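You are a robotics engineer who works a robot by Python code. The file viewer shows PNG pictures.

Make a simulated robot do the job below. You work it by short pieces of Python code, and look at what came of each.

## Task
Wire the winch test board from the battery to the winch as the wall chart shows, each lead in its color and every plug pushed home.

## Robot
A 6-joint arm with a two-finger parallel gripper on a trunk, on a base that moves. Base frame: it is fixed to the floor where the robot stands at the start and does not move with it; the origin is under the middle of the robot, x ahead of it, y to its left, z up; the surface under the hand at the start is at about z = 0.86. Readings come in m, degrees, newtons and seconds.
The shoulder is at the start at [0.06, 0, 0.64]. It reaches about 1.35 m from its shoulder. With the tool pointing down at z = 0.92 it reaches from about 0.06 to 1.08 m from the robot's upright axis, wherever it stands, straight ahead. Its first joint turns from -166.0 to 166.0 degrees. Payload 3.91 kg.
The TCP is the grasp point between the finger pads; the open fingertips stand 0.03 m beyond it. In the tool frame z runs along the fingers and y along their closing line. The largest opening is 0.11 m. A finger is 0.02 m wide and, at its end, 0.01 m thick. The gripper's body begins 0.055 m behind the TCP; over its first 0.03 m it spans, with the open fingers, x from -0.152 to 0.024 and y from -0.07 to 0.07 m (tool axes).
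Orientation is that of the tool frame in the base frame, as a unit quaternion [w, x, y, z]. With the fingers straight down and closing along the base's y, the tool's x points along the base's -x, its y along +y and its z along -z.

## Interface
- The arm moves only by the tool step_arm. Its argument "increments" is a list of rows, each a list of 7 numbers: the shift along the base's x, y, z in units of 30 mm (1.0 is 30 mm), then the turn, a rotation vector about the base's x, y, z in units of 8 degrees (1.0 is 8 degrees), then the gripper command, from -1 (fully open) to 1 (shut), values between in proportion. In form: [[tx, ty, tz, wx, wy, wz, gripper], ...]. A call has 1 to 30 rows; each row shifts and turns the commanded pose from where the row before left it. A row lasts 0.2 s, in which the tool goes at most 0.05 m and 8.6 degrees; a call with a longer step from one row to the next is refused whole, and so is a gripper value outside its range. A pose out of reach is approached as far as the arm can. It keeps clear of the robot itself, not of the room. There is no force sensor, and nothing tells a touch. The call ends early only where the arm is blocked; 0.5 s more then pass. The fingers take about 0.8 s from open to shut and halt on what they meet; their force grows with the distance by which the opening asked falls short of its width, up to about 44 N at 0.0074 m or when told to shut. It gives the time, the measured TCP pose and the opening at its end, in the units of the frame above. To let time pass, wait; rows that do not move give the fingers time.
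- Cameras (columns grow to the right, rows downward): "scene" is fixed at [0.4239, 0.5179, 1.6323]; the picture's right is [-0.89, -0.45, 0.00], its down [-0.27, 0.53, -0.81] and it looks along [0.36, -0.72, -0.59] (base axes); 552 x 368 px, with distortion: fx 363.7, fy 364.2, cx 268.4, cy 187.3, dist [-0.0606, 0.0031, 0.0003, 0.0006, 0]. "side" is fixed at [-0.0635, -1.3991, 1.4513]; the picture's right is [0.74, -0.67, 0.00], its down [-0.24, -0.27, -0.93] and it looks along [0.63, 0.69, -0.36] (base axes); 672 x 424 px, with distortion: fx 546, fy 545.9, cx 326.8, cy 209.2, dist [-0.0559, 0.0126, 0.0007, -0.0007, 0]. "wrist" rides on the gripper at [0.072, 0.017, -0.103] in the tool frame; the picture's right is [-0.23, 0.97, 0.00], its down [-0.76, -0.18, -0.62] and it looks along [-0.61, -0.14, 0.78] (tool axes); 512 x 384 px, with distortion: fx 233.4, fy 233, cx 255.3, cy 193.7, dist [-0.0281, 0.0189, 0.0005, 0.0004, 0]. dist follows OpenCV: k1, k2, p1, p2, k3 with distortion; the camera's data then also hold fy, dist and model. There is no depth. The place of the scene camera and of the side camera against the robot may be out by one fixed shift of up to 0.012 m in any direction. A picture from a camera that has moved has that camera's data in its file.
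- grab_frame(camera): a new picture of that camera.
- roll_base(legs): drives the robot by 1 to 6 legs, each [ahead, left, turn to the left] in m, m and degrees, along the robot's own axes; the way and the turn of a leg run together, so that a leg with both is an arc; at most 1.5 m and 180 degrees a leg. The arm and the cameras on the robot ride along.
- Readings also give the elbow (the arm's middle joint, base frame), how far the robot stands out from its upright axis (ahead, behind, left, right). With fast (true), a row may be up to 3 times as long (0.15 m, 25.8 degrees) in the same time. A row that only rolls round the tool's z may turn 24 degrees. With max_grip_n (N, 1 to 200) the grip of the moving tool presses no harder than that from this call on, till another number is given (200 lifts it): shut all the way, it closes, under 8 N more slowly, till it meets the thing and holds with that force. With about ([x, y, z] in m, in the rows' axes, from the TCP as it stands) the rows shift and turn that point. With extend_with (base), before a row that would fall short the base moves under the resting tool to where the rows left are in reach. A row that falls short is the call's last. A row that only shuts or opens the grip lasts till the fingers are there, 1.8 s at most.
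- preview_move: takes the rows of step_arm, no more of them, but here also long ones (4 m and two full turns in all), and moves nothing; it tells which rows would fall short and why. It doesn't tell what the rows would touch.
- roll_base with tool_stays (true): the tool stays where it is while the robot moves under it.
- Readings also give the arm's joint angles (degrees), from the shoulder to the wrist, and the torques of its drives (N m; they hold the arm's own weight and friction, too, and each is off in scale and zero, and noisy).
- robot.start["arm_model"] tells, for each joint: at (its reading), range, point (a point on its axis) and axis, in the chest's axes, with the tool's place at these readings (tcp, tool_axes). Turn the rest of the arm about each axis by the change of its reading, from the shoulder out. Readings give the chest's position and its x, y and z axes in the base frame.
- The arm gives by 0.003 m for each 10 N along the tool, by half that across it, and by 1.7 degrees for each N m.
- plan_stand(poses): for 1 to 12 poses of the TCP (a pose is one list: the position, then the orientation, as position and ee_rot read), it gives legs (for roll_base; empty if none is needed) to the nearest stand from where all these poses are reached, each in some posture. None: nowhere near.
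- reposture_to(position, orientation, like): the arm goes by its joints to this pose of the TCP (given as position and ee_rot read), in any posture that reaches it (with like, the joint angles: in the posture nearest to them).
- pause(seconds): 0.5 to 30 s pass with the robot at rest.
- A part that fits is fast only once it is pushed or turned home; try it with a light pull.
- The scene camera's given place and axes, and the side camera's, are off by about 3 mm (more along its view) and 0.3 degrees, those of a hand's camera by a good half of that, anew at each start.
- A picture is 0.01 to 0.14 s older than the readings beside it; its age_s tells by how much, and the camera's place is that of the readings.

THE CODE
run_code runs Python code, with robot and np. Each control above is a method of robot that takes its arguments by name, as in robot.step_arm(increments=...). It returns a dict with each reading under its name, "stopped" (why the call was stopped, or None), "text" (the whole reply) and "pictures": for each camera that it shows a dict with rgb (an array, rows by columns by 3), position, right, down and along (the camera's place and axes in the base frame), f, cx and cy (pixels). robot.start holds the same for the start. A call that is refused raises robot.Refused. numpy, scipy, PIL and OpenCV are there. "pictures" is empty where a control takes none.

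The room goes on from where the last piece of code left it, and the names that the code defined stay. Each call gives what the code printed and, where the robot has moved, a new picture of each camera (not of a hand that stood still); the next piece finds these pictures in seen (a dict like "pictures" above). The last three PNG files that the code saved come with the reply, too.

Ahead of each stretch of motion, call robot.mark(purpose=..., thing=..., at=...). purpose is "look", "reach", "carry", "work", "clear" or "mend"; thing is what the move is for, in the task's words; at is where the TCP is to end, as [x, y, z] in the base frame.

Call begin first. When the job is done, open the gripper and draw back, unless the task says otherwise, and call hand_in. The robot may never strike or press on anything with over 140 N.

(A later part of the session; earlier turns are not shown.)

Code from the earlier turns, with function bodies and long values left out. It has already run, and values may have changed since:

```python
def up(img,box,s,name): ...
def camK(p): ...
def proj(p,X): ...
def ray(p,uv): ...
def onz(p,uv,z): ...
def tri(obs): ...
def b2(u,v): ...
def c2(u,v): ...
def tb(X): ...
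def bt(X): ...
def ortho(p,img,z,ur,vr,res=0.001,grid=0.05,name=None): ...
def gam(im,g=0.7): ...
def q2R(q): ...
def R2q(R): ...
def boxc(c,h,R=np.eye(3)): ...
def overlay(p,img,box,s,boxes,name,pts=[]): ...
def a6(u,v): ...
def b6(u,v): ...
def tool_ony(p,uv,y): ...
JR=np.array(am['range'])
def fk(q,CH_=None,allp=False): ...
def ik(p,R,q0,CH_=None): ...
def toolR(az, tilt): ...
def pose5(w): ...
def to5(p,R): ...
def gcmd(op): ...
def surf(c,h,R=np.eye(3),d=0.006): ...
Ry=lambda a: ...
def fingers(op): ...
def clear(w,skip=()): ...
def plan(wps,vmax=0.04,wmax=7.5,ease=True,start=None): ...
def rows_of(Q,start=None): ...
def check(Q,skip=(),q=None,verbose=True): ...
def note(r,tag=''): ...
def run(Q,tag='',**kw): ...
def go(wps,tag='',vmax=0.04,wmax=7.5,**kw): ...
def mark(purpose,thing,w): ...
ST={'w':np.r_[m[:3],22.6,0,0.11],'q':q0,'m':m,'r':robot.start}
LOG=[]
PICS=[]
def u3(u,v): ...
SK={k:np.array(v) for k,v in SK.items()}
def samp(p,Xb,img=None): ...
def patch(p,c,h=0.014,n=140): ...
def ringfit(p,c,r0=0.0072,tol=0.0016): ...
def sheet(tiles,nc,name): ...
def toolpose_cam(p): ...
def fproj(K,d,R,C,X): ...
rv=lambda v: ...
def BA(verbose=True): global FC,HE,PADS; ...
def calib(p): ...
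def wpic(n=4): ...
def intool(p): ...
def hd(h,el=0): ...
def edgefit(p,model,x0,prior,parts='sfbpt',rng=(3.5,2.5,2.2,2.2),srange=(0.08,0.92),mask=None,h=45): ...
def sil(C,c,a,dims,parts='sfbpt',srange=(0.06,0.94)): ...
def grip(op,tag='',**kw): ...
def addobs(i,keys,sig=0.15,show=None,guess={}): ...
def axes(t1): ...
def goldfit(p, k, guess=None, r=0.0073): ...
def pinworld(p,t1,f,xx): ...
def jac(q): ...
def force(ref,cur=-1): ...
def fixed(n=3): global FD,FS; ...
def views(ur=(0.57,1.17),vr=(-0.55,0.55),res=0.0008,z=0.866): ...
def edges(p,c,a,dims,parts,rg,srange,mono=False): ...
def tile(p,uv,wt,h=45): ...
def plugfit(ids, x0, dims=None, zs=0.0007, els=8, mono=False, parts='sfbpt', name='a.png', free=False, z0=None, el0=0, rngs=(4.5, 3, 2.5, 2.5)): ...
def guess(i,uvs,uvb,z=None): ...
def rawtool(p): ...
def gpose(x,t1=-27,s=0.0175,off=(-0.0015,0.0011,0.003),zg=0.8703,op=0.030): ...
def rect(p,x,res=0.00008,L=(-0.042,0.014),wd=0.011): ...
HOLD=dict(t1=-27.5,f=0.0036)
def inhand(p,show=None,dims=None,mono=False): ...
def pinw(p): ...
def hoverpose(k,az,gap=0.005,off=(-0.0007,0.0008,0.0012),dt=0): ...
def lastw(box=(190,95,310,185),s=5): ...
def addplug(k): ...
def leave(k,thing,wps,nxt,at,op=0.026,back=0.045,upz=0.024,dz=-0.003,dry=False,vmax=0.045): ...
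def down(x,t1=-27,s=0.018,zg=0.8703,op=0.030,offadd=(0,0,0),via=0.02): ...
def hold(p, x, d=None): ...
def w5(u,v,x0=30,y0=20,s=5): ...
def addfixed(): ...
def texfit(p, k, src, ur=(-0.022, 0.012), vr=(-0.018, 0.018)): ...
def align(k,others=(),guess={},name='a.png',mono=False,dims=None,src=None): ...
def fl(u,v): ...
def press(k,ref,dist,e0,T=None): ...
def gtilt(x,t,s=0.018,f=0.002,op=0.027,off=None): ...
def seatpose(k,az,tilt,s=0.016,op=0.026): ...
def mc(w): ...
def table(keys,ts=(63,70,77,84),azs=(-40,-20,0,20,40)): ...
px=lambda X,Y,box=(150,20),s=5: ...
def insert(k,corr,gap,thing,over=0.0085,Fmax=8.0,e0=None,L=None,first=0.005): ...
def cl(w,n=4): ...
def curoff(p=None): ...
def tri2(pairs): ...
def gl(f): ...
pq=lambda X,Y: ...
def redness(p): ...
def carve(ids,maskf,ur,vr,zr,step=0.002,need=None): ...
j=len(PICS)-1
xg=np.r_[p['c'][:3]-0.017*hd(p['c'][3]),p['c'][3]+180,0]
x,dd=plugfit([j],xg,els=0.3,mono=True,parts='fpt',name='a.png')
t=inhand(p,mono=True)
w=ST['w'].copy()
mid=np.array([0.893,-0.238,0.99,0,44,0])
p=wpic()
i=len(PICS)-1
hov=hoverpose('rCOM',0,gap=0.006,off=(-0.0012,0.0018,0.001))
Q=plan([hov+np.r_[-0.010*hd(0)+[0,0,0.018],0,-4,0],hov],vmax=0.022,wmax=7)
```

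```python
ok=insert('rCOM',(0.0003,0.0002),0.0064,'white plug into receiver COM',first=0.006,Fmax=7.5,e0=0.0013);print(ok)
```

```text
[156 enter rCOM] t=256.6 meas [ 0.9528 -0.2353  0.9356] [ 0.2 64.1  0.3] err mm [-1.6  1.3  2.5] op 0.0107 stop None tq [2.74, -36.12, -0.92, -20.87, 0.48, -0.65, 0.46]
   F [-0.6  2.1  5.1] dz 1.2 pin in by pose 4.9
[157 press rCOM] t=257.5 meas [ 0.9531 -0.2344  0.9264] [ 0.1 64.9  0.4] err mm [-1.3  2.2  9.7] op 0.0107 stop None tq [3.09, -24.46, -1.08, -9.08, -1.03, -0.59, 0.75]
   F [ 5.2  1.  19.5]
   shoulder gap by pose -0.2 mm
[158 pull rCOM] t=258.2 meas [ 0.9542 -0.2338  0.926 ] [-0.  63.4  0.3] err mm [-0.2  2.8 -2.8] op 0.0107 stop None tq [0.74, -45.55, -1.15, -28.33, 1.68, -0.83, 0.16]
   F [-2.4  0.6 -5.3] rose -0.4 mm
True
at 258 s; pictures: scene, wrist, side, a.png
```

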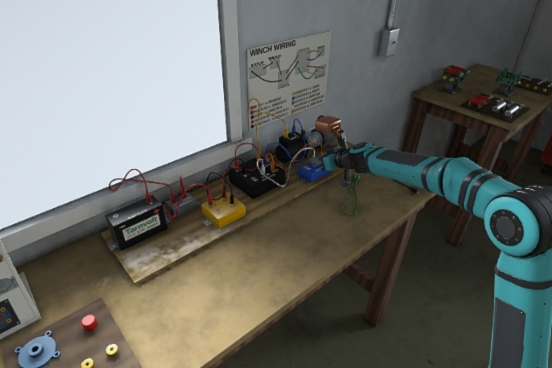

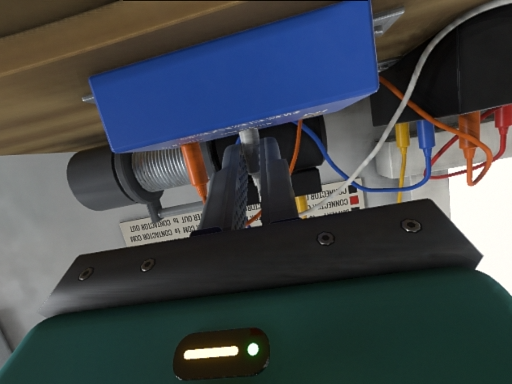

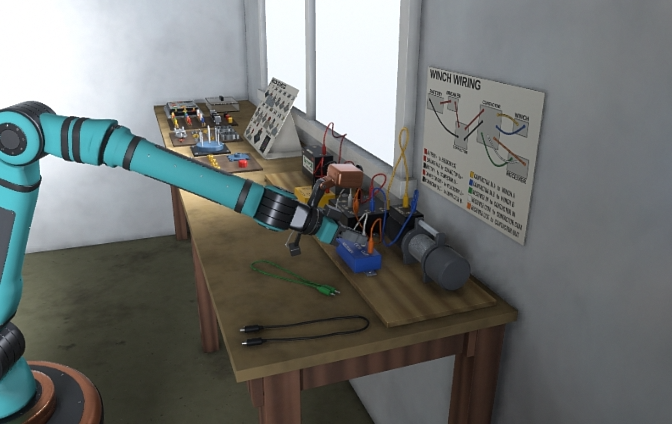

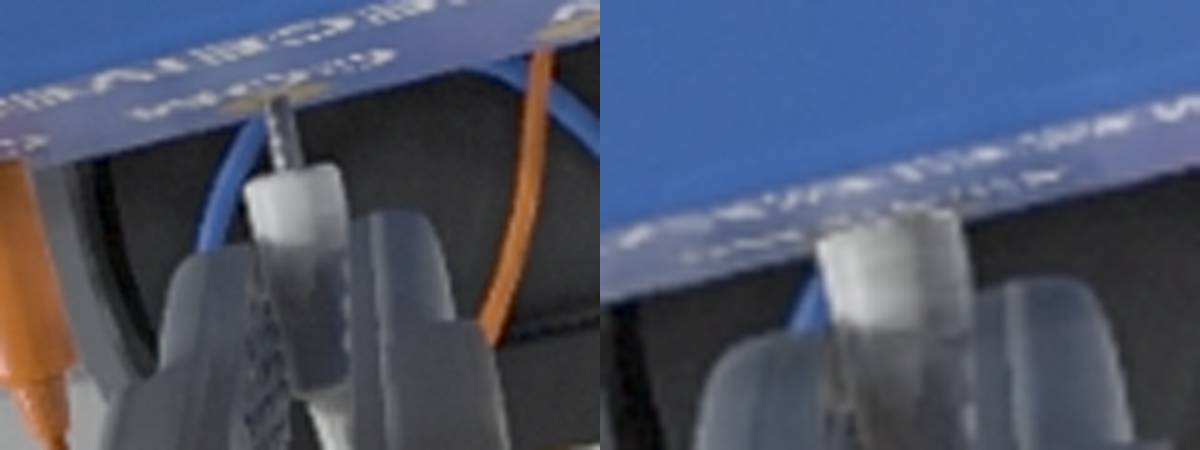

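```python
addplug('rCOM')
views((0.66,0.92),(-0.52,-0.12),0.0004)
print(JR)
up(gam(LOG[126]['r']['pictures']['wrist']['rgb'] if 'pictures' in LOG[126]['r'] else PICS[101]['rgb'],.7),(0,0,130,100),8,'c.png')
```

```text
[[-164.  164.]
 [ -84.  118.]
 [   0.    0.]
 [   2.  147.]
 [-164.  164.]
 [-115.  115.]
 [-172.  172.]]
at 258 s; pictures: a.png, b.png, c.png
```

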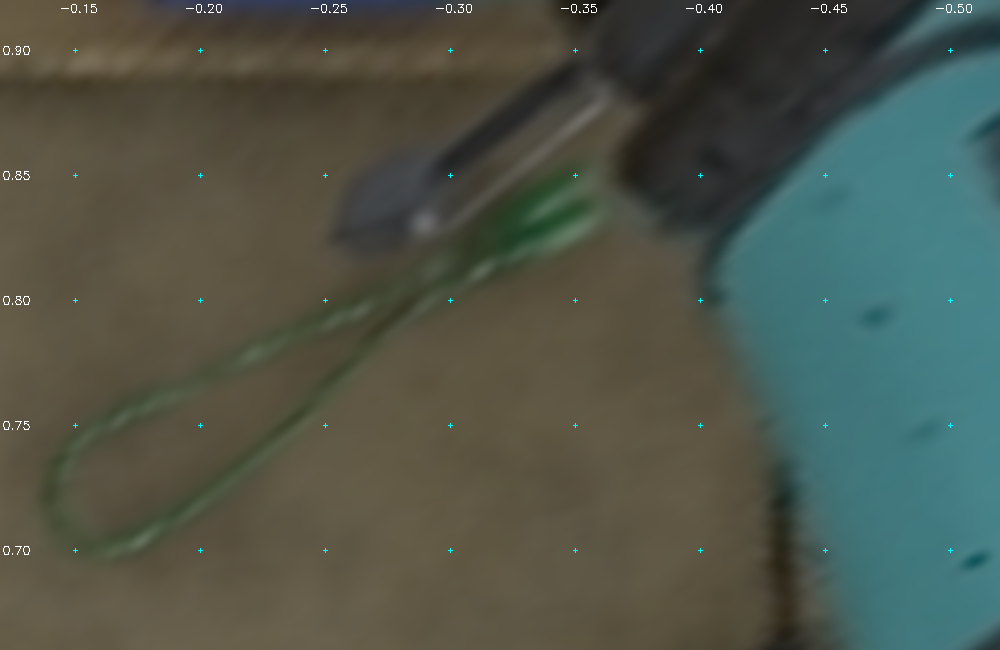

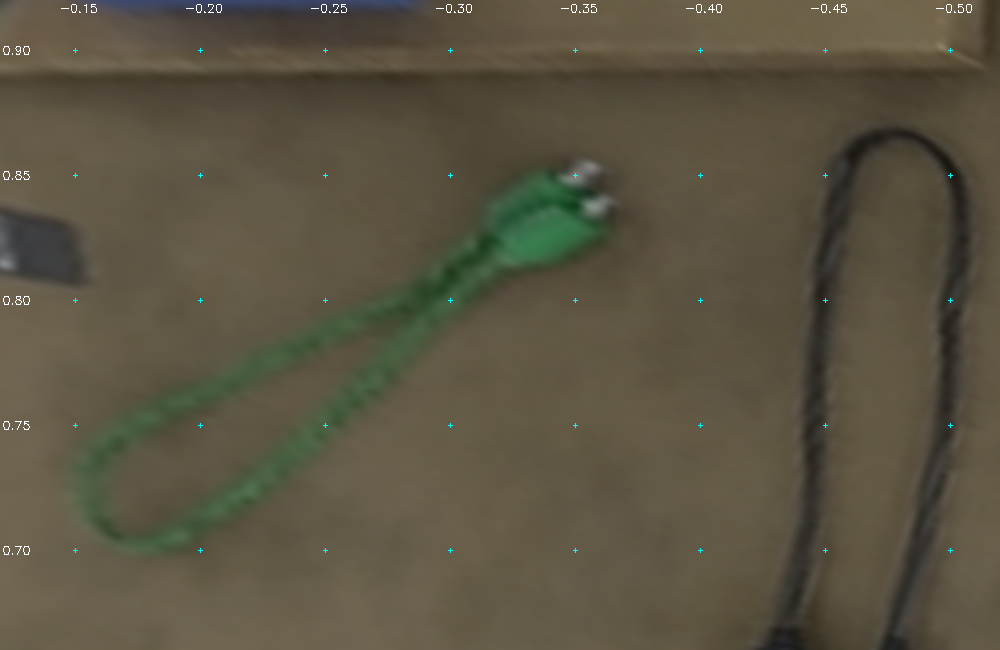

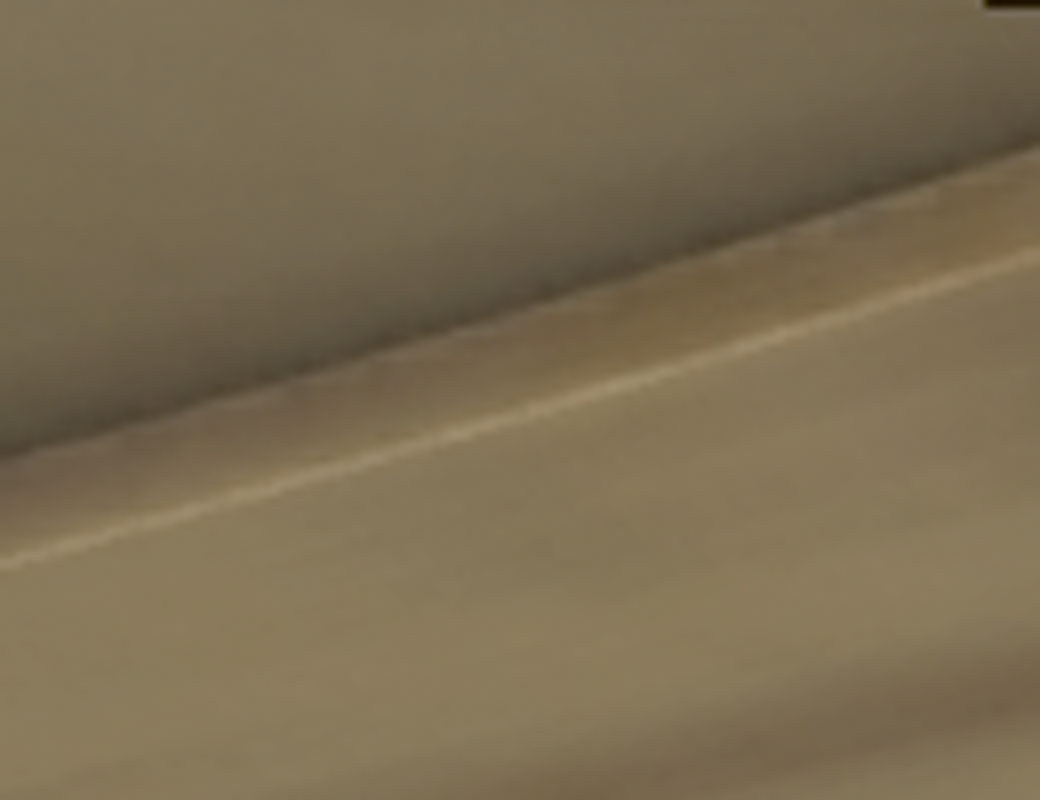

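```python
view=np.array([0.826,-0.326,0.935,121,-8,0.03])
wps=[np.array([0.865,-0.255,1.01,22,38,0.026]),np.array([0.835,-0.305,1.0,80,10,0.03]),view]
leave('rCOM','white plug in receiver COM',wps,'green lead plug',np.array([0.833,-0.336,0.8703,121,-27,0.02]),op=0.021,dz=-0.003,upz=0.028,dry=True)
Qe=plan([np.array([0.85,-0.365,0.871,121,-27,0.02])],start=view)
```

```text
22 rows; clearance [((0.0054, 0), ('fing', 'prCOM')), ((0.0125, 0), ('fing', 'prOUT')), ((0.0176, 0), ('fing', 'recv')), ((0.0453, 0), ('cam', 'table')), ((0.0687, 21), ('fing', 'table'))] 
  q end [  46.   23.    0.   73.   -5.   78. -143.] max dq [ 1.  3.  0.  4. 16. 10. 13.]
at 258 s; pictures: none, as the robot has not moved
```

```python
leave('rCOM','white plug in receiver COM',wps,'green lead plug',np.array([0.833,-0.336,0.8703,121,-27,0.02]),op=0.021,dz=-0.003,upz=0.028)
p=wpic();up(gam(p['rgb'],.7),(150,20,370,185),5,'a.png')
```

```text
22 rows; clearance [((0.0054, 0), ('fing', 'prCOM')), ((0.0125, 0), ('fing', 'prOUT')), ((0.0176, 0), ('fing', 'recv')), ((0.0453, 0), ('cam', 'table')), ((0.0687, 21), ('fing', 'table'))] 
  q end [  46.   23.    0.   73.   -5.   78. -143.] max dq [ 1.  3.  0.  4. 16. 10. 13.]
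[159 open] t=259.1 meas [ 0.9536 -0.2348  0.9277] [-0.1 63.7 -0. ] err mm [-0.8  1.8  1.8] op 0.0215 stop None tq [0.12, -41.19, -1.18, -23.19, 0.84, -0.32, 0.37]
[160 view] t=264.1 meas [ 0.8246 -0.3242  0.937 ] [121.1  -8.1  -0. ] err mm [-1.4  1.8  2. ] op 0.0295 stop None tq [1.33, -45.07, -1.19, -23.21, 0.3, -0.04, 0.45]
pic 103
   cam-cmd [-1.1  1.6  2.5] [ 0.06 -0.1  -0.02]
at 264 s; pictures: scene, wrist, side, a.png
```

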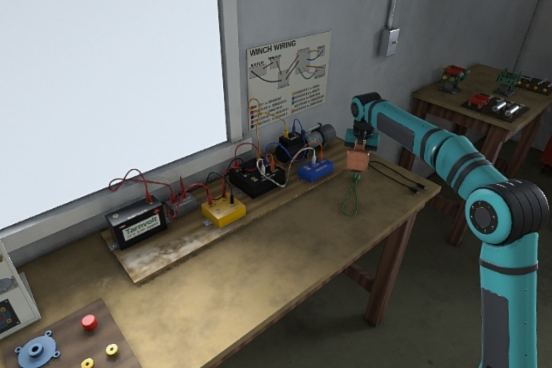

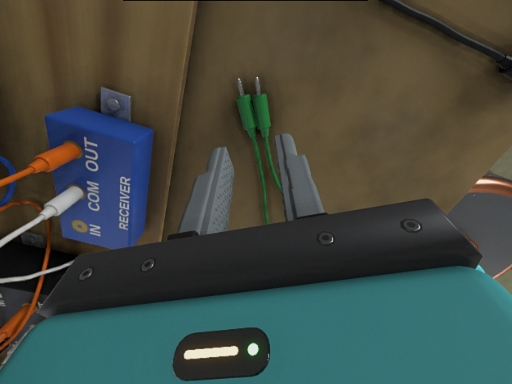

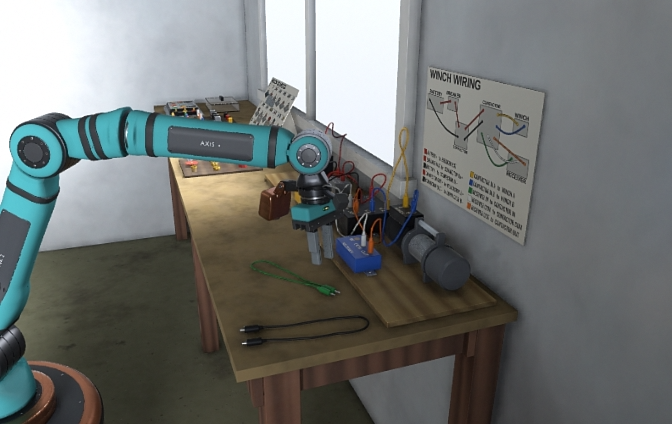

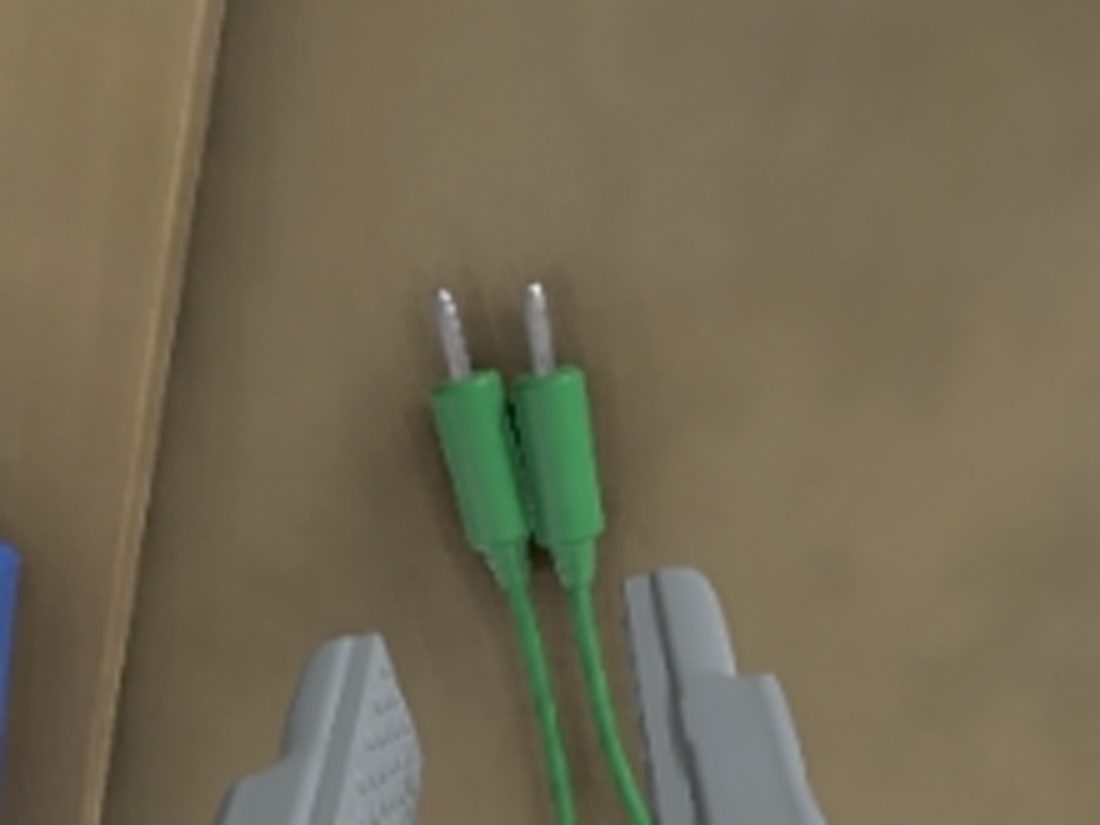

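```python
i=103;p=PICS[i]
P={}
for nme,pts_ in(('G1',((443,292),(462,378),(505,543))),('G2',((535,285),(546,375),(573,540)))):
    P[nme]=[tb(onz(p,px(X,Y),0.8658)) for X,Y in pts_];a_=P[nme][0]-P[nme][2];print(nme,np.round(P[nme],4).tolist(),'heading',np.degrees(np.arctan2(a_[1],a_[0])))
xg1,_=plugfit([i],guess(i,px(465,380),px(503,543)),els=0.3,name='a.png',parts='fbpt');print(xg1)
xg2,_=plugfit([i],guess(i,px(548,376),px(571,540)),els=0.3,name='b.png',parts='fbpt');print(xg2)
a_=hd(xg1[3]);b_=hd(xg1[3]-90)
for s_ in(0.014,0.005,0,-0.028):
    q=xg2[:3]+hd(xg2[3])*s_-xg1[:3];print('G2 at s',s_,'along %.1f lateral %.1f'%(q@a_*1e3,q@b_*1e3))
```

```text
G1 [[0.8511, -0.3581, 0.8658], [0.8445, -0.3465, 0.8658], [0.8293, -0.3223, 0.8658]] heading -58.71043697642191
G2 [[0.8372, -0.3637, 0.8658], [0.8313, -0.3514, 0.8658], [0.8179, -0.3266, 0.8658]] heading -62.50208244802349
plug [ 0.8439 -0.3462  0.8657] head -57.6 el -0.0 sd [0.6 0.5 0.8 1.  0.3] dims [ 5.97 27.1   1.81 14.13] d [-0.   0.  -0.2] res 0.13
[  0.8439  -0.3462   0.8657 -57.5717  -0.0193]
plug [ 0.8309 -0.3513  0.8657] head -60.8 el -0.0 sd [0.6 0.5 0.8 1.3 0.3] dims [ 5.96 27.32  1.83 14.07] d [ 0.   0.  -0.2] res 0.19
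[  0.8309  -0.3513   0.8657 -60.8497  -0.0103]
G2 at s 0.014 along 11.4 lateral 14.4
G2 at s 0.005 along 2.4 lateral 13.9
G2 at s 0 along -2.6 lateral 13.6
G2 at s -0.028 along -30.6 lateral 12.0
at 264 s; pictures: a.png, b.png
```

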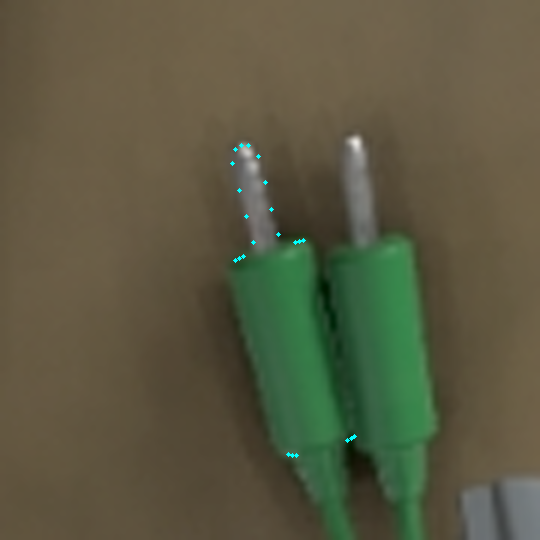

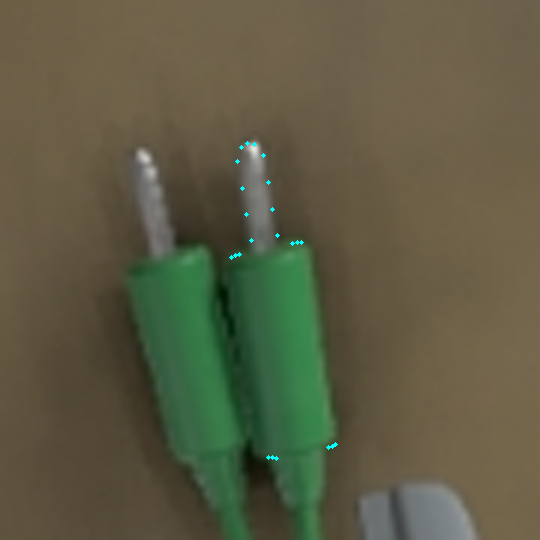

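```python
xg1=np.array([0.8441,-0.3462,0.866,-58.2,0])
w=gpose(xg1,-27,-0.029,np.array([-0.0009,0.0010,0.0016]),0.8712,0.007);print(w,cl(w))
Q=plan([w+[-0.004,0.006,0.025,0,4,0],w],vmax=0.025,wmax=7);Q[:,5]=np.minimum(Q[:,5],np.linspace(0.016,0.0,len(Q)).clip(0.007,1));check(Q);print(Q[:,5])
run(Q,'front');p=wpic();up(gam(p['rgb'],.7),(190,100,320,235),7,'a.png')
```

```text
[  0.8603  -0.3718   0.8696 121.8    -27.       0.007 ] [(1, 'fing', 'table'), (12, 'fing', 'board'), (21, 'brk', 'table'), (32, 'body', 'recv')]
6 rows; clearance [((0.0006, 5), ('fing', 'table')), ((0.0124, 5), ('fing', 'board')), ((0.0208, 5), ('brk', 'table')), ((0.0323, 5), ('body', 'recv')), ((0.066, 2), ('fing', 'recv'))] 
  q end [  45.   22.    0.   82.  -19.   54. -136.] max dq [0. 0. 0. 3. 3. 6. 2.]
[0.016  0.0128 0.0096 0.007  0.007  0.007 ]
[161 front] t=265.9 meas [ 0.8585 -0.3714  0.8704] [121.9 -26.8  -0.2] err mm [-1.8  0.4  0.8] op 0.0064 stop None tq [1.1, -45.22, -0.45, -23.97, 0.18, -0.35, 0.47]
pic 104
   cam-cmd [-1.6  0.4  1.3] [ 0.1   0.14 -0.16]
at 266 s; pictures: scene, wrist, side, a.png
```

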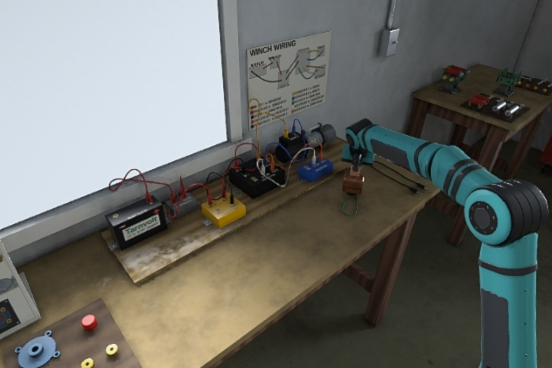

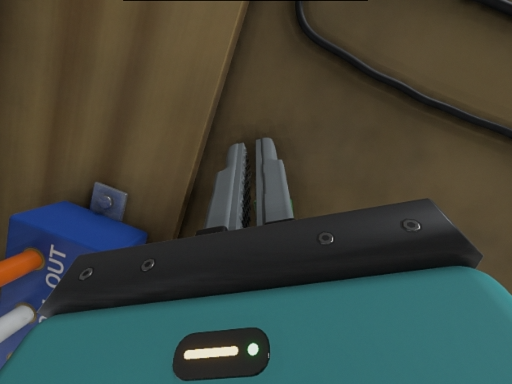

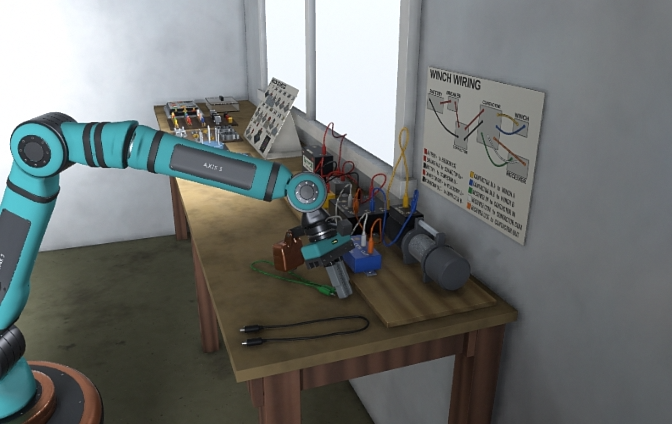

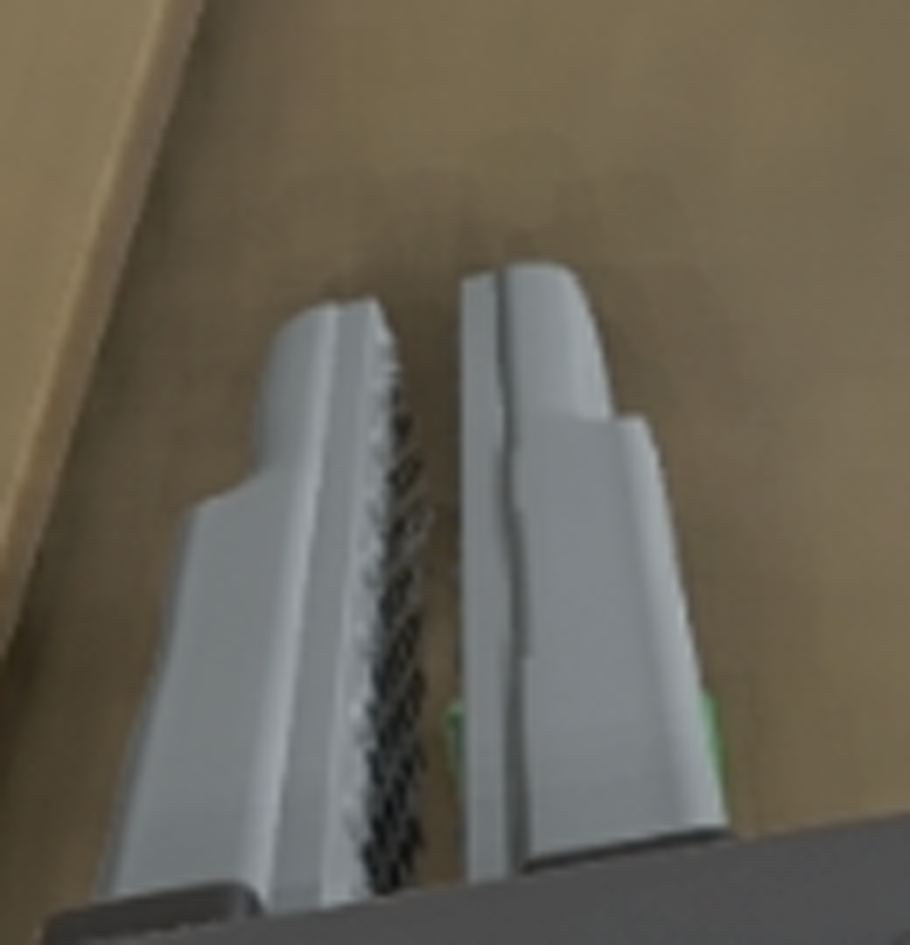

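```python
c=p['c'];G=c[:3];b_=hd(c[3]+90);a_=hd(c[3])
q=xg1[:3]-G;print('by pose: along %.1f left %.1f'%(q@a_*1e3,q@b_*1e3))
for X,Y in((446,715),(451,760),(714,705),(722,760)):
    q=tb(onz(p,px(X,Y,(190,100),7),0.8658));print('along %.1f left %.1f'%((q-G)@a_*1e3,(q-G)@b_*1e3))
print(c,ST['m'])
```

```text
by pose: along 29.2 left -1.0
along 29.1 left -6.4
along 33.7 left -6.9
along 32.8 left 19.1
along 38.3 left 18.9
[  0.8587  -0.3715   0.8709 121.8982 -26.8602  -0.1567] [  0.8585  -0.3714   0.8704 121.9048 -26.8465  -0.1984]
at 266 s; pictures: none, as the robot has not moved
```

```python
w=ST['w'].copy();a_=hd(w[3]);b_=hd(w[3]+90)
Q=np.array([w+np.r_[a_*s_+b_*0.0005+[0,0,0.0003],0,0,0] for s_ in(0.004,0.009,0.013,0.0145)])
w2=Q[-1].copy();w2[5]=0.0186
run(np.vstack([Q,w2]),'spread');print(force(len(LOG)-2));p=wpic();up(gam(p['rgb'],.7),(190,100,320,235),7,'a.png')
```

```text
[162 spread] t=267.2 meas [ 0.8511 -0.3581  0.8702] [121.9 -26.8  -0.2] err mm [-1.2  1.7  0.3] op 0.0181 stop None tq [0.98, -45.4, -0.36, -23.75, 0.11, -0.39, 0.48]
[ 0.2 -0.2 -0.1]
pic 105
   cam-cmd [-1.3  1.1  0.9] [ 0.06  0.15 -0.1 ]
at 267 s; pictures: scene, wrist, side, a.png
```

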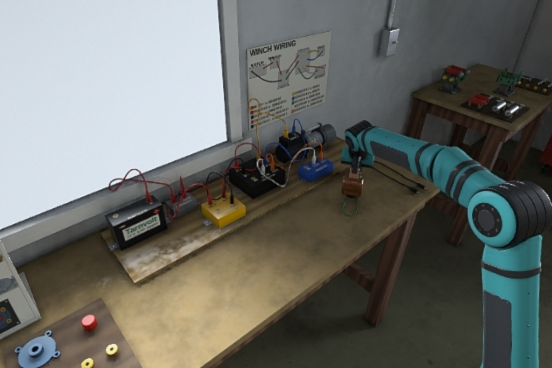

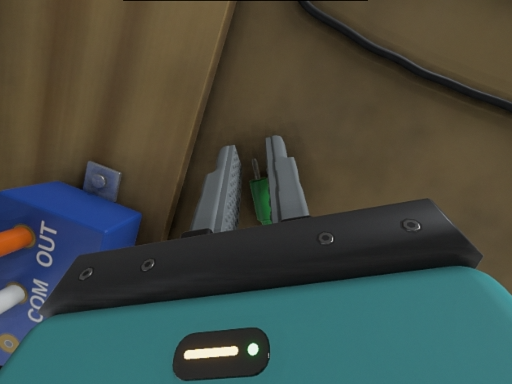

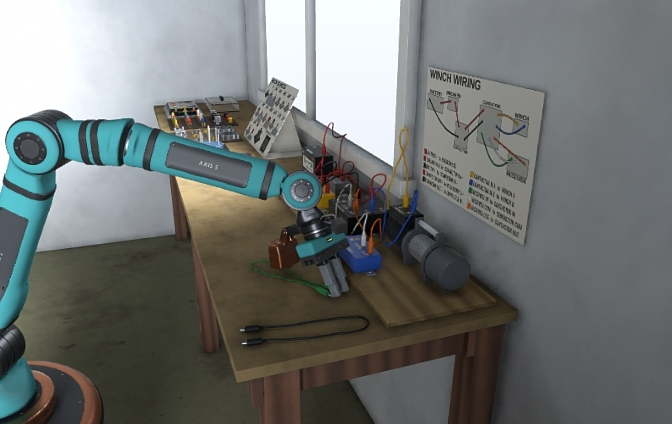

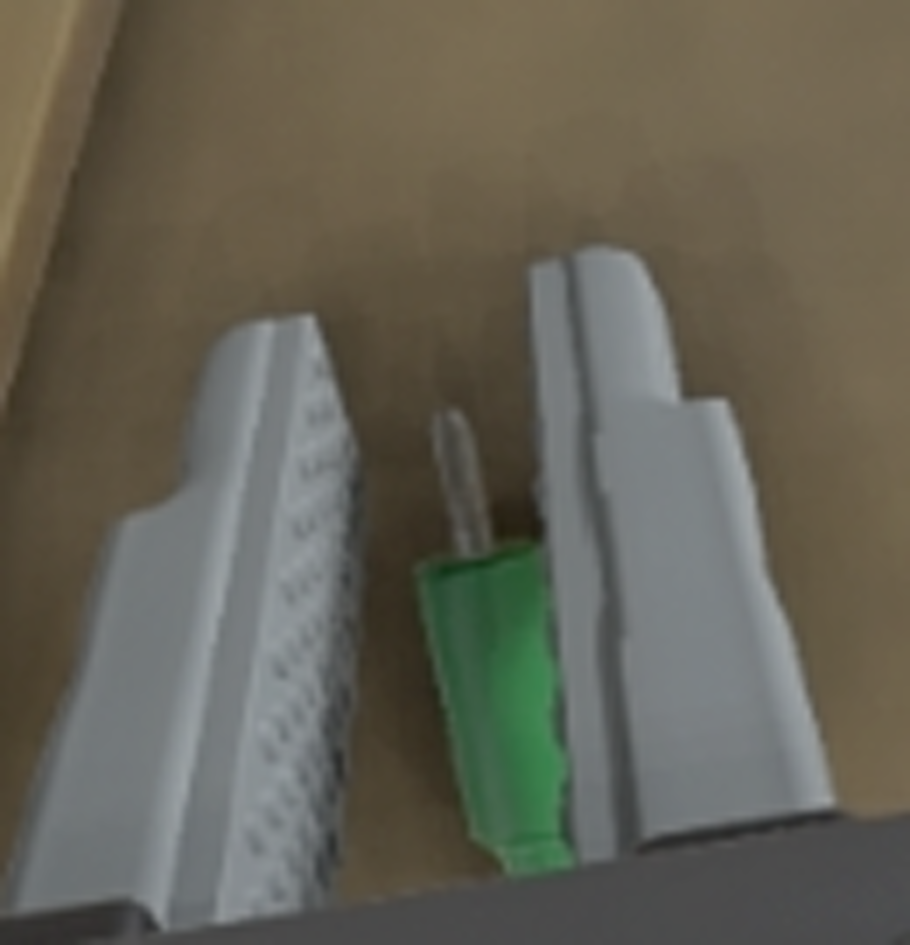

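```python
c=p['c'];G=c[:3];b_=hd(c[3]+90);a_=hd(c[3])
L_=[]
for X,Y in((447,410),(474,555),(533,845)):
    q=tb(onz(p,px(X,Y,(190,100),7),0.8658));L_.append(((q-G)@a_,(q-G)@b_));print('along %.1f left %.1f'%(L_[-1][0]*1e3,L_[-1][1]*1e3))
dist=L_[1][0]+0.016;w=ST['w'].copy()
Q=np.array([w+np.r_[a_*dist*f+b_*np.clip(L_[1][1],-0.001,0.001)*0.5+[0,0,0.0004*f],0,0,0] for f in(0.2,0.45,0.7,0.9,1.0)]);check(Q)
run(Q,'slide');print(force(len(LOG)-2));p=wpic();up(gam(p['rgb'],.7),(190,80,330,235),6,'a.png')
```

```text
along 0.4 left -0.2
along 14.3 left -0.5
along 43.6 left -0.7
5 rows; clearance [((0.001, 0), ('fing', 'table')), ((0.0211, 0), ('brk', 'table')), ((0.0215, 0), ('fing', 'board')), ((0.0402, 0), ('body', 'recv'))] 
  q end [  43.   19.    0.   88.  -20.   53. -133.] max dq [0. 1. 0. 1. 0. 0. 0.]
[163 slide] t=268.8 meas [ 0.8366 -0.3325  0.8707] [122.  -26.8  -0. ] err mm [0.1 1.5 0.4] op 0.0181 stop None tq [1.07, -41.63, -0.83, -23.01, 0.27, -0.03, 0.43]
[-1.4  0.9  3.4]
pic 106
   cam-cmd [-0.4  2.2  1.1] [ 0.17  0.16 -0.06]
at 269 s; pictures: scene, wrist, side, a.png
```

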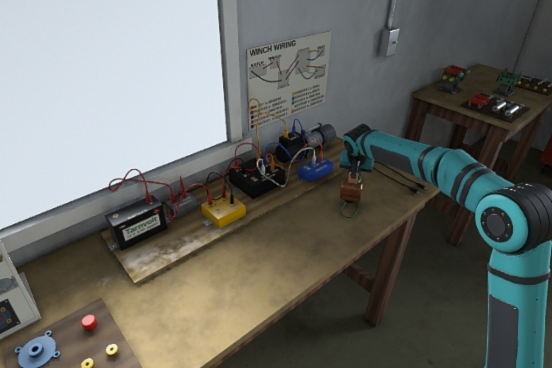

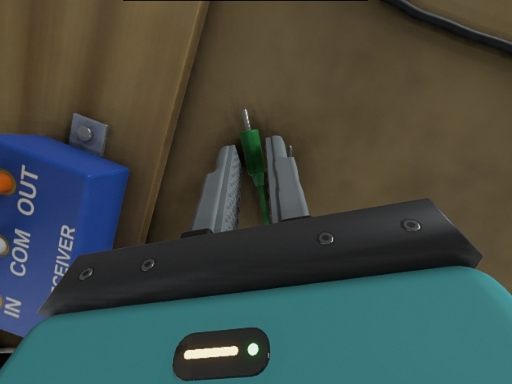

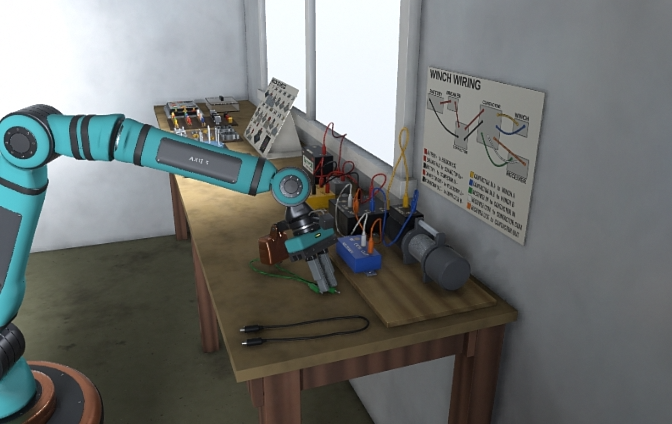

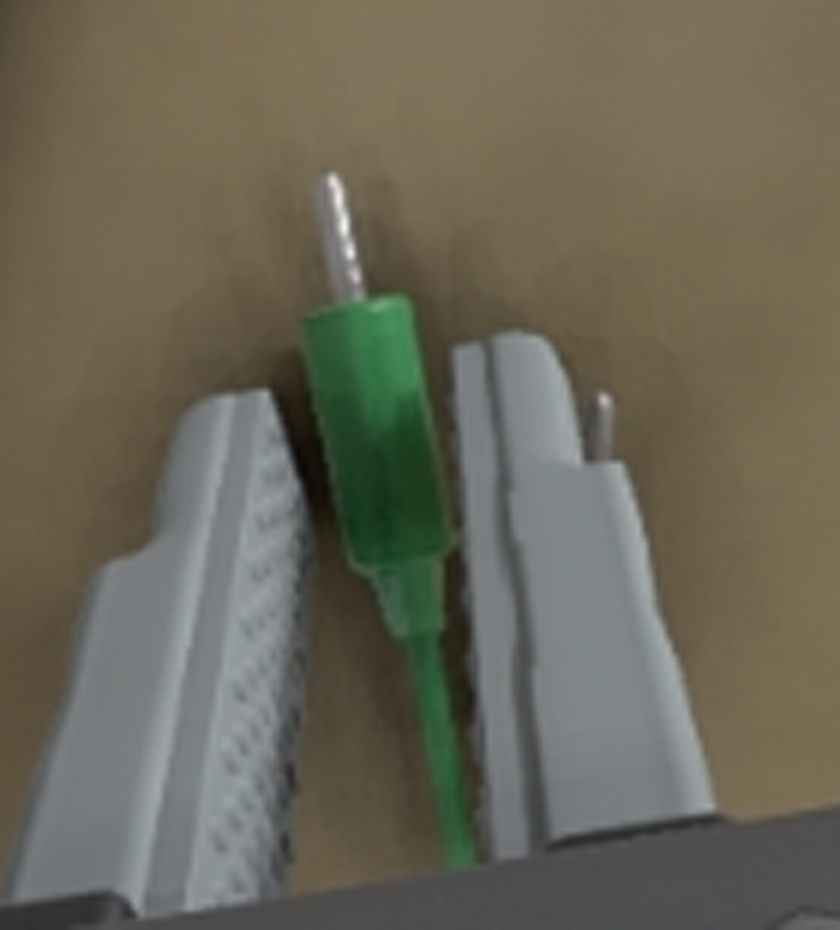

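```python
j=106
x,dd=plugfit([j],guess(j,px(356,305,(190,80),6),px(402,562,(190,80),6)),els=0.3,name='b.png');hold(p,x)
z0_=ST['m'][2];grip(0,'close');HOLD['f']+=0.5*(ST['m'][2]-z0_);print(HOLD)
w=ST['w'].copy();mid=np.array([0.894,-0.207,0.99,10,44,0])
Q=plan([w+[0.001,-0.002,0.035,0,5,0],np.array([0.822,-0.29,0.985,88,2,0]),np.array([0.85,-0.228,1.005,38,28,0]),mid],vmax=0.04);check(Q)
mark('carry','green lead plug to receiver IN',seatpose('rIN',10,63));run(Q,'midrIN');p=wpic();i=len(PICS)-1
inhand(p)
overlay(p,gam(p['rgb']),(120,10,420,235),4,[],'a.png',[bt(SK[k]) for k in('rIN',)])
```

```text
plug [ 0.8451 -0.3466  0.8656] head -59.2 el 0.0 sd [0.5 0.5 0.8 0.3 0.3] dims [ 5.97 27.79  1.62 13.86] d [ 0.   0.  -0.2] res 0.07
hold t1 -26.8 f 5.8 s 17.3 y 0.2 yaw 1.2
[164 close] t=269.3 meas [ 0.8359 -0.3314  0.871 ] [122.  -26.7  -0.1] err mm [-0.5  2.5  0.7] op 0.0101 stop None tq [1.48, -42.87, -0.67, -23.94, 0.15, -0.33, 0.48]
{'t1': -26.82860005595976, 'f': np.float64(0.005929055797395912), 's': 0.01733514986219792, 'y': 0.0}
20 rows; clearance [((0.0193, 0), ('fing', 'table')), ((0.0389, 0), ('fing', 'board')), ((0.0453, 0), ('brk', 'table')), ((0.0622, 0), ('body', 'recv')), ((0.0651, 19), ('fing', 'prCOM'))] 
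  q end [ 43.  13.   0.  87.  30.  44. -46.] max dq [1. 1. 0. 6. 5. 9. 6.]
[165 midrIN] t=273.8 meas [ 0.8939 -0.2057  0.992 ] [10.1 43.9 -0. ] err mm [-0.1  1.3  2. ] op 0.0103 stop None tq [-0.44, -38.56, -1.38, -23.26, 0.81, -0.91, 0.4]
pic 107
   cam-cmd [-0.5  1.1  2. ] [ 0.07 -0.03 -0.07]
in hand s 17.8 y 0.5
at 274 s; pictures: scene, wrist, side, b.png, a.png
```

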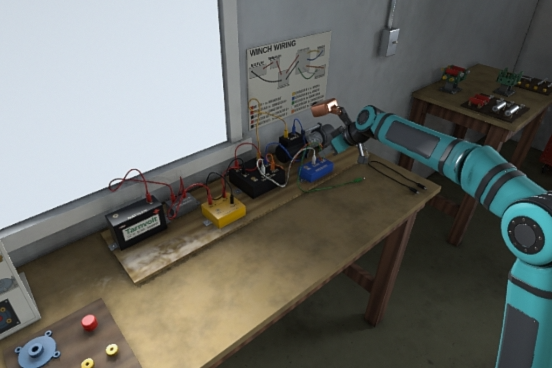

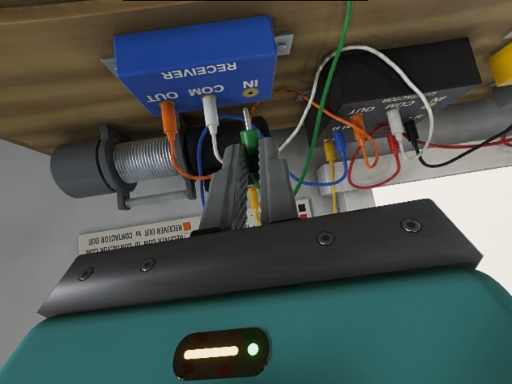

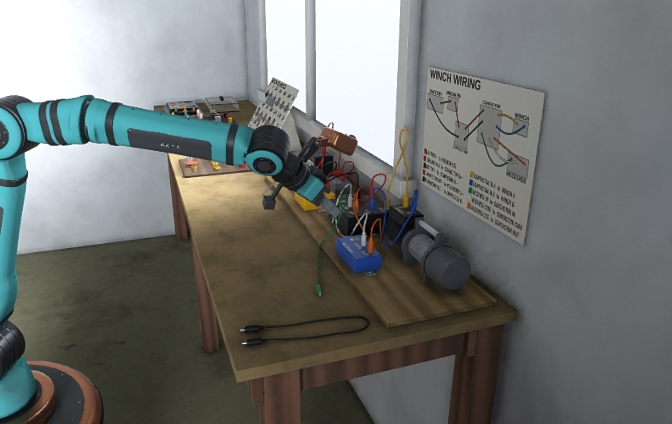

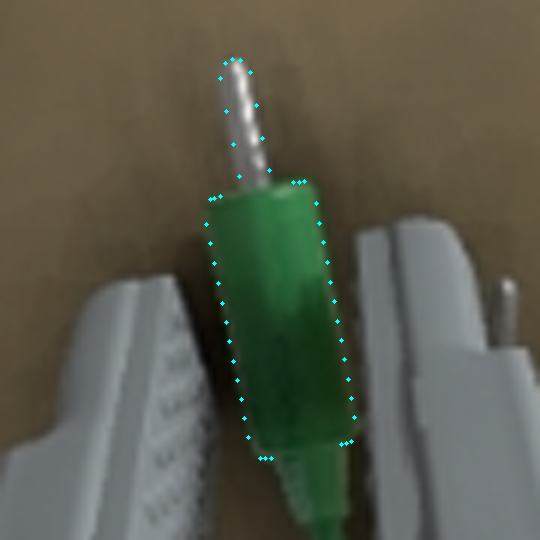

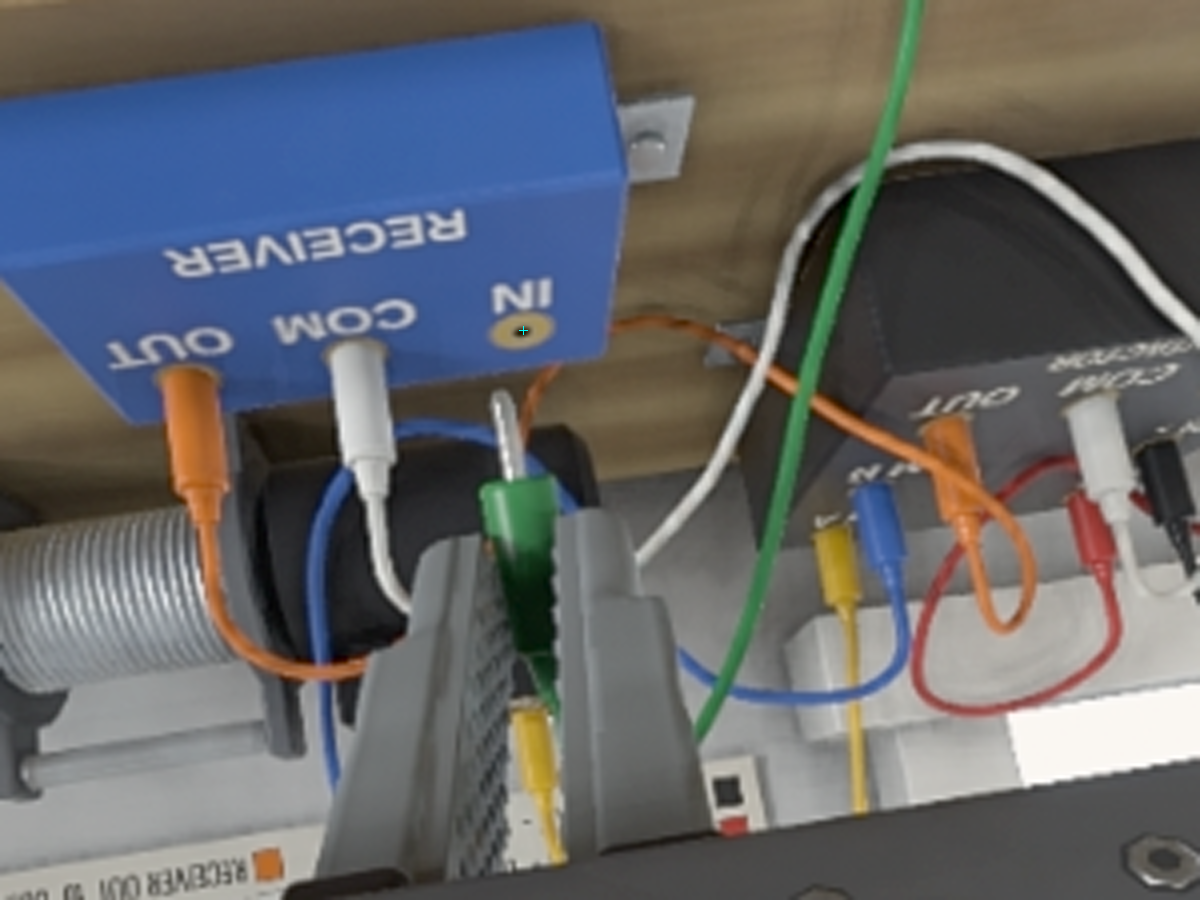

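```python
HOLD['f']=0.0056;inhand(p)
addobs(i,['rIN']);BA(False)
hov=hoverpose('rIN',10,gap=0.007,off=(-0.0008,0.0016,0.0005));print(hov)
w=ST['w'].copy();w0=hov+np.r_[-0.026*hd(10)+[0,0,0.005],0,-3,0]
Q=np.vstack([[w+(w0-w)*np.array([f,f,g,h,h,0]) for f,g,h in((0.15,0.2,0.25),(0.4,0.5,0.55),(0.7,0.8,0.8),(1,1,1))],[w0+(hov-w0)*np.array([f,f,g,g,g,0]) for f,g in((0.45,0.6),(0.8,0.9),(1,1))]]);check(Q)
run(Q,'hovrIN');wpic();d=align('rIN')
```

```text
in hand s 17.8 y 0.5
107 rIN d mm [ 0.2 -0.4  0. ] r 7.42 e 0.08
[ 0.9528 -0.1981  0.9465 10.     63.1714  0.    ]
7 rows; clearance [((0.0127, 5), ('fing', 'prCOM')), ((0.0283, 6), ('fing', 'recv')), ((0.048, 6), ('fing', 'prOUT')), ((0.0569, 6), ('cam', 'table')), ((0.0683, 3), ('fing', 'board'))] 
  q end [ 43.  16.   0.  94.  71.  28. -83.] max dq [0. 1. 0. 3. 9. 5. 9.]
[166 hovrIN] t=275.7 meas [ 0.9501 -0.1966  0.9469] [10.  62.8 -0.1] err mm [-2.7  1.5  0.4] op 0.0103 stop None tq [1.58, -41.29, -1.11, -23.8, 1.03, -0.22, 0.58]
pic 108
   cam-cmd [-2.3  2.5  0.6] [-0.   -0.36 -0.12]
in hand s 17.6 y 0.4
rIN [240.4  95.2] [-0.  -1.6]
socket [ 0.9575 -0.195   0.9082] tip-socket mm [-1.6  0.5  8.1] fwd -1.5 left 0.8 axis [-0.005 -0.003 -1.   ]
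at 276 s; pictures: scene, wrist, side, a.png
```

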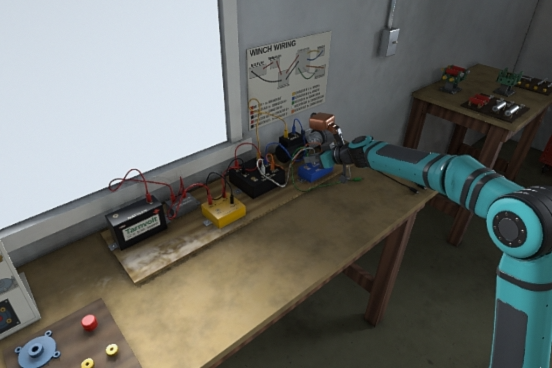

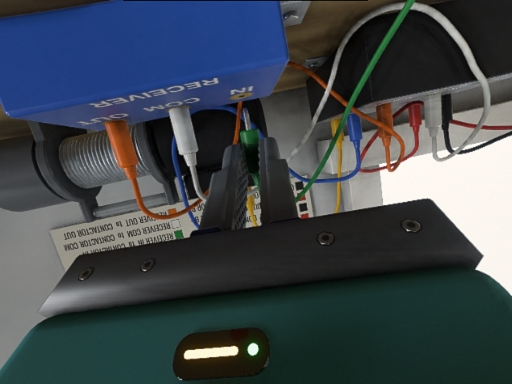

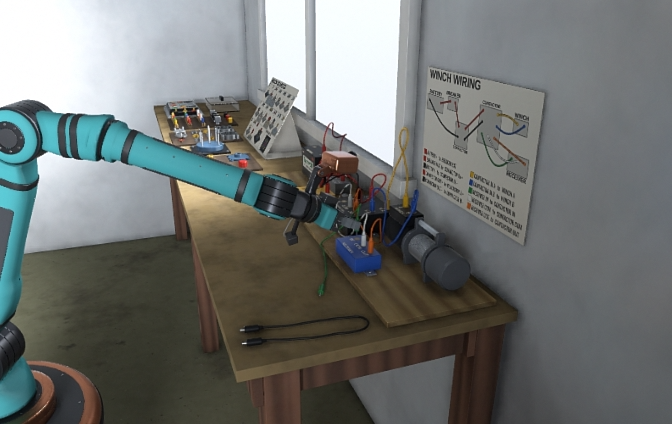

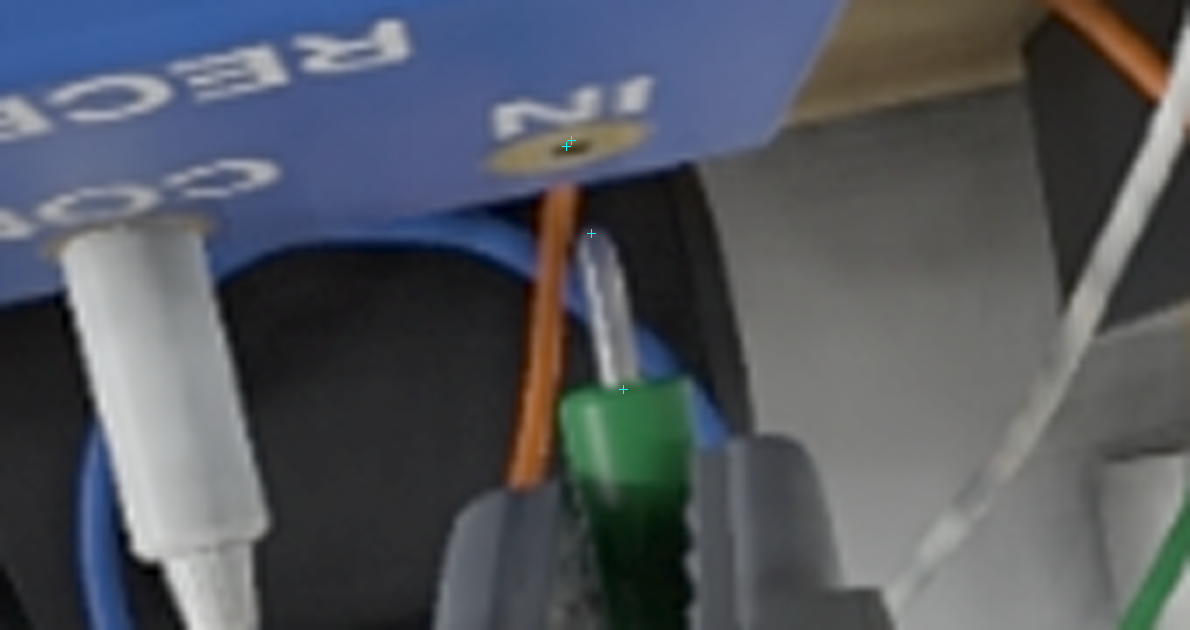

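```python
ok=insert('rIN',(0.0005,-0.0003),0.0085,'green plug into receiver IN',first=0.006,Fmax=7.5,e0=0.0013);print(ok)
```

```text
[167 enter rIN] t=276.9 meas [ 0.9527 -0.1957  0.9362] [ 9.9 63.5 -0.1] err mm [-0.7  2.7  4.2] op 0.0103 stop None tq [1.77, -37.97, -0.87, -19.91, 0.52, 0.11, 0.53]
   F [ 2.7 -0.5  4.5] dz 2.9 pin in by pose 3.5
[168 press rIN] t=277.7 meas [ 0.952  -0.1948  0.9268] [10.  64.2 -0.2] err mm [-1.3  3.6 11.3] op 0.0103 stop None tq [1.17, -22.92, -0.88, -9.42, -1.27, 0.02, 0.77]
   F [ 0.9 -0.7 20.4]
   shoulder gap by pose 1.1 mm
[169 pull rIN] t=278.5 meas [ 0.9526 -0.196   0.926 ] [10.  62.8  0.1] err mm [-0.8  2.4 -2.8] op 0.0103 stop None tq [2.91, -48.46, -1.06, -29.13, 2.24, -0.84, 0.09]
   F [-0.1  1.6 -7.9] rose -0.9 mm
True
at 278 s; pictures: scene, wrist, side, a.png
```

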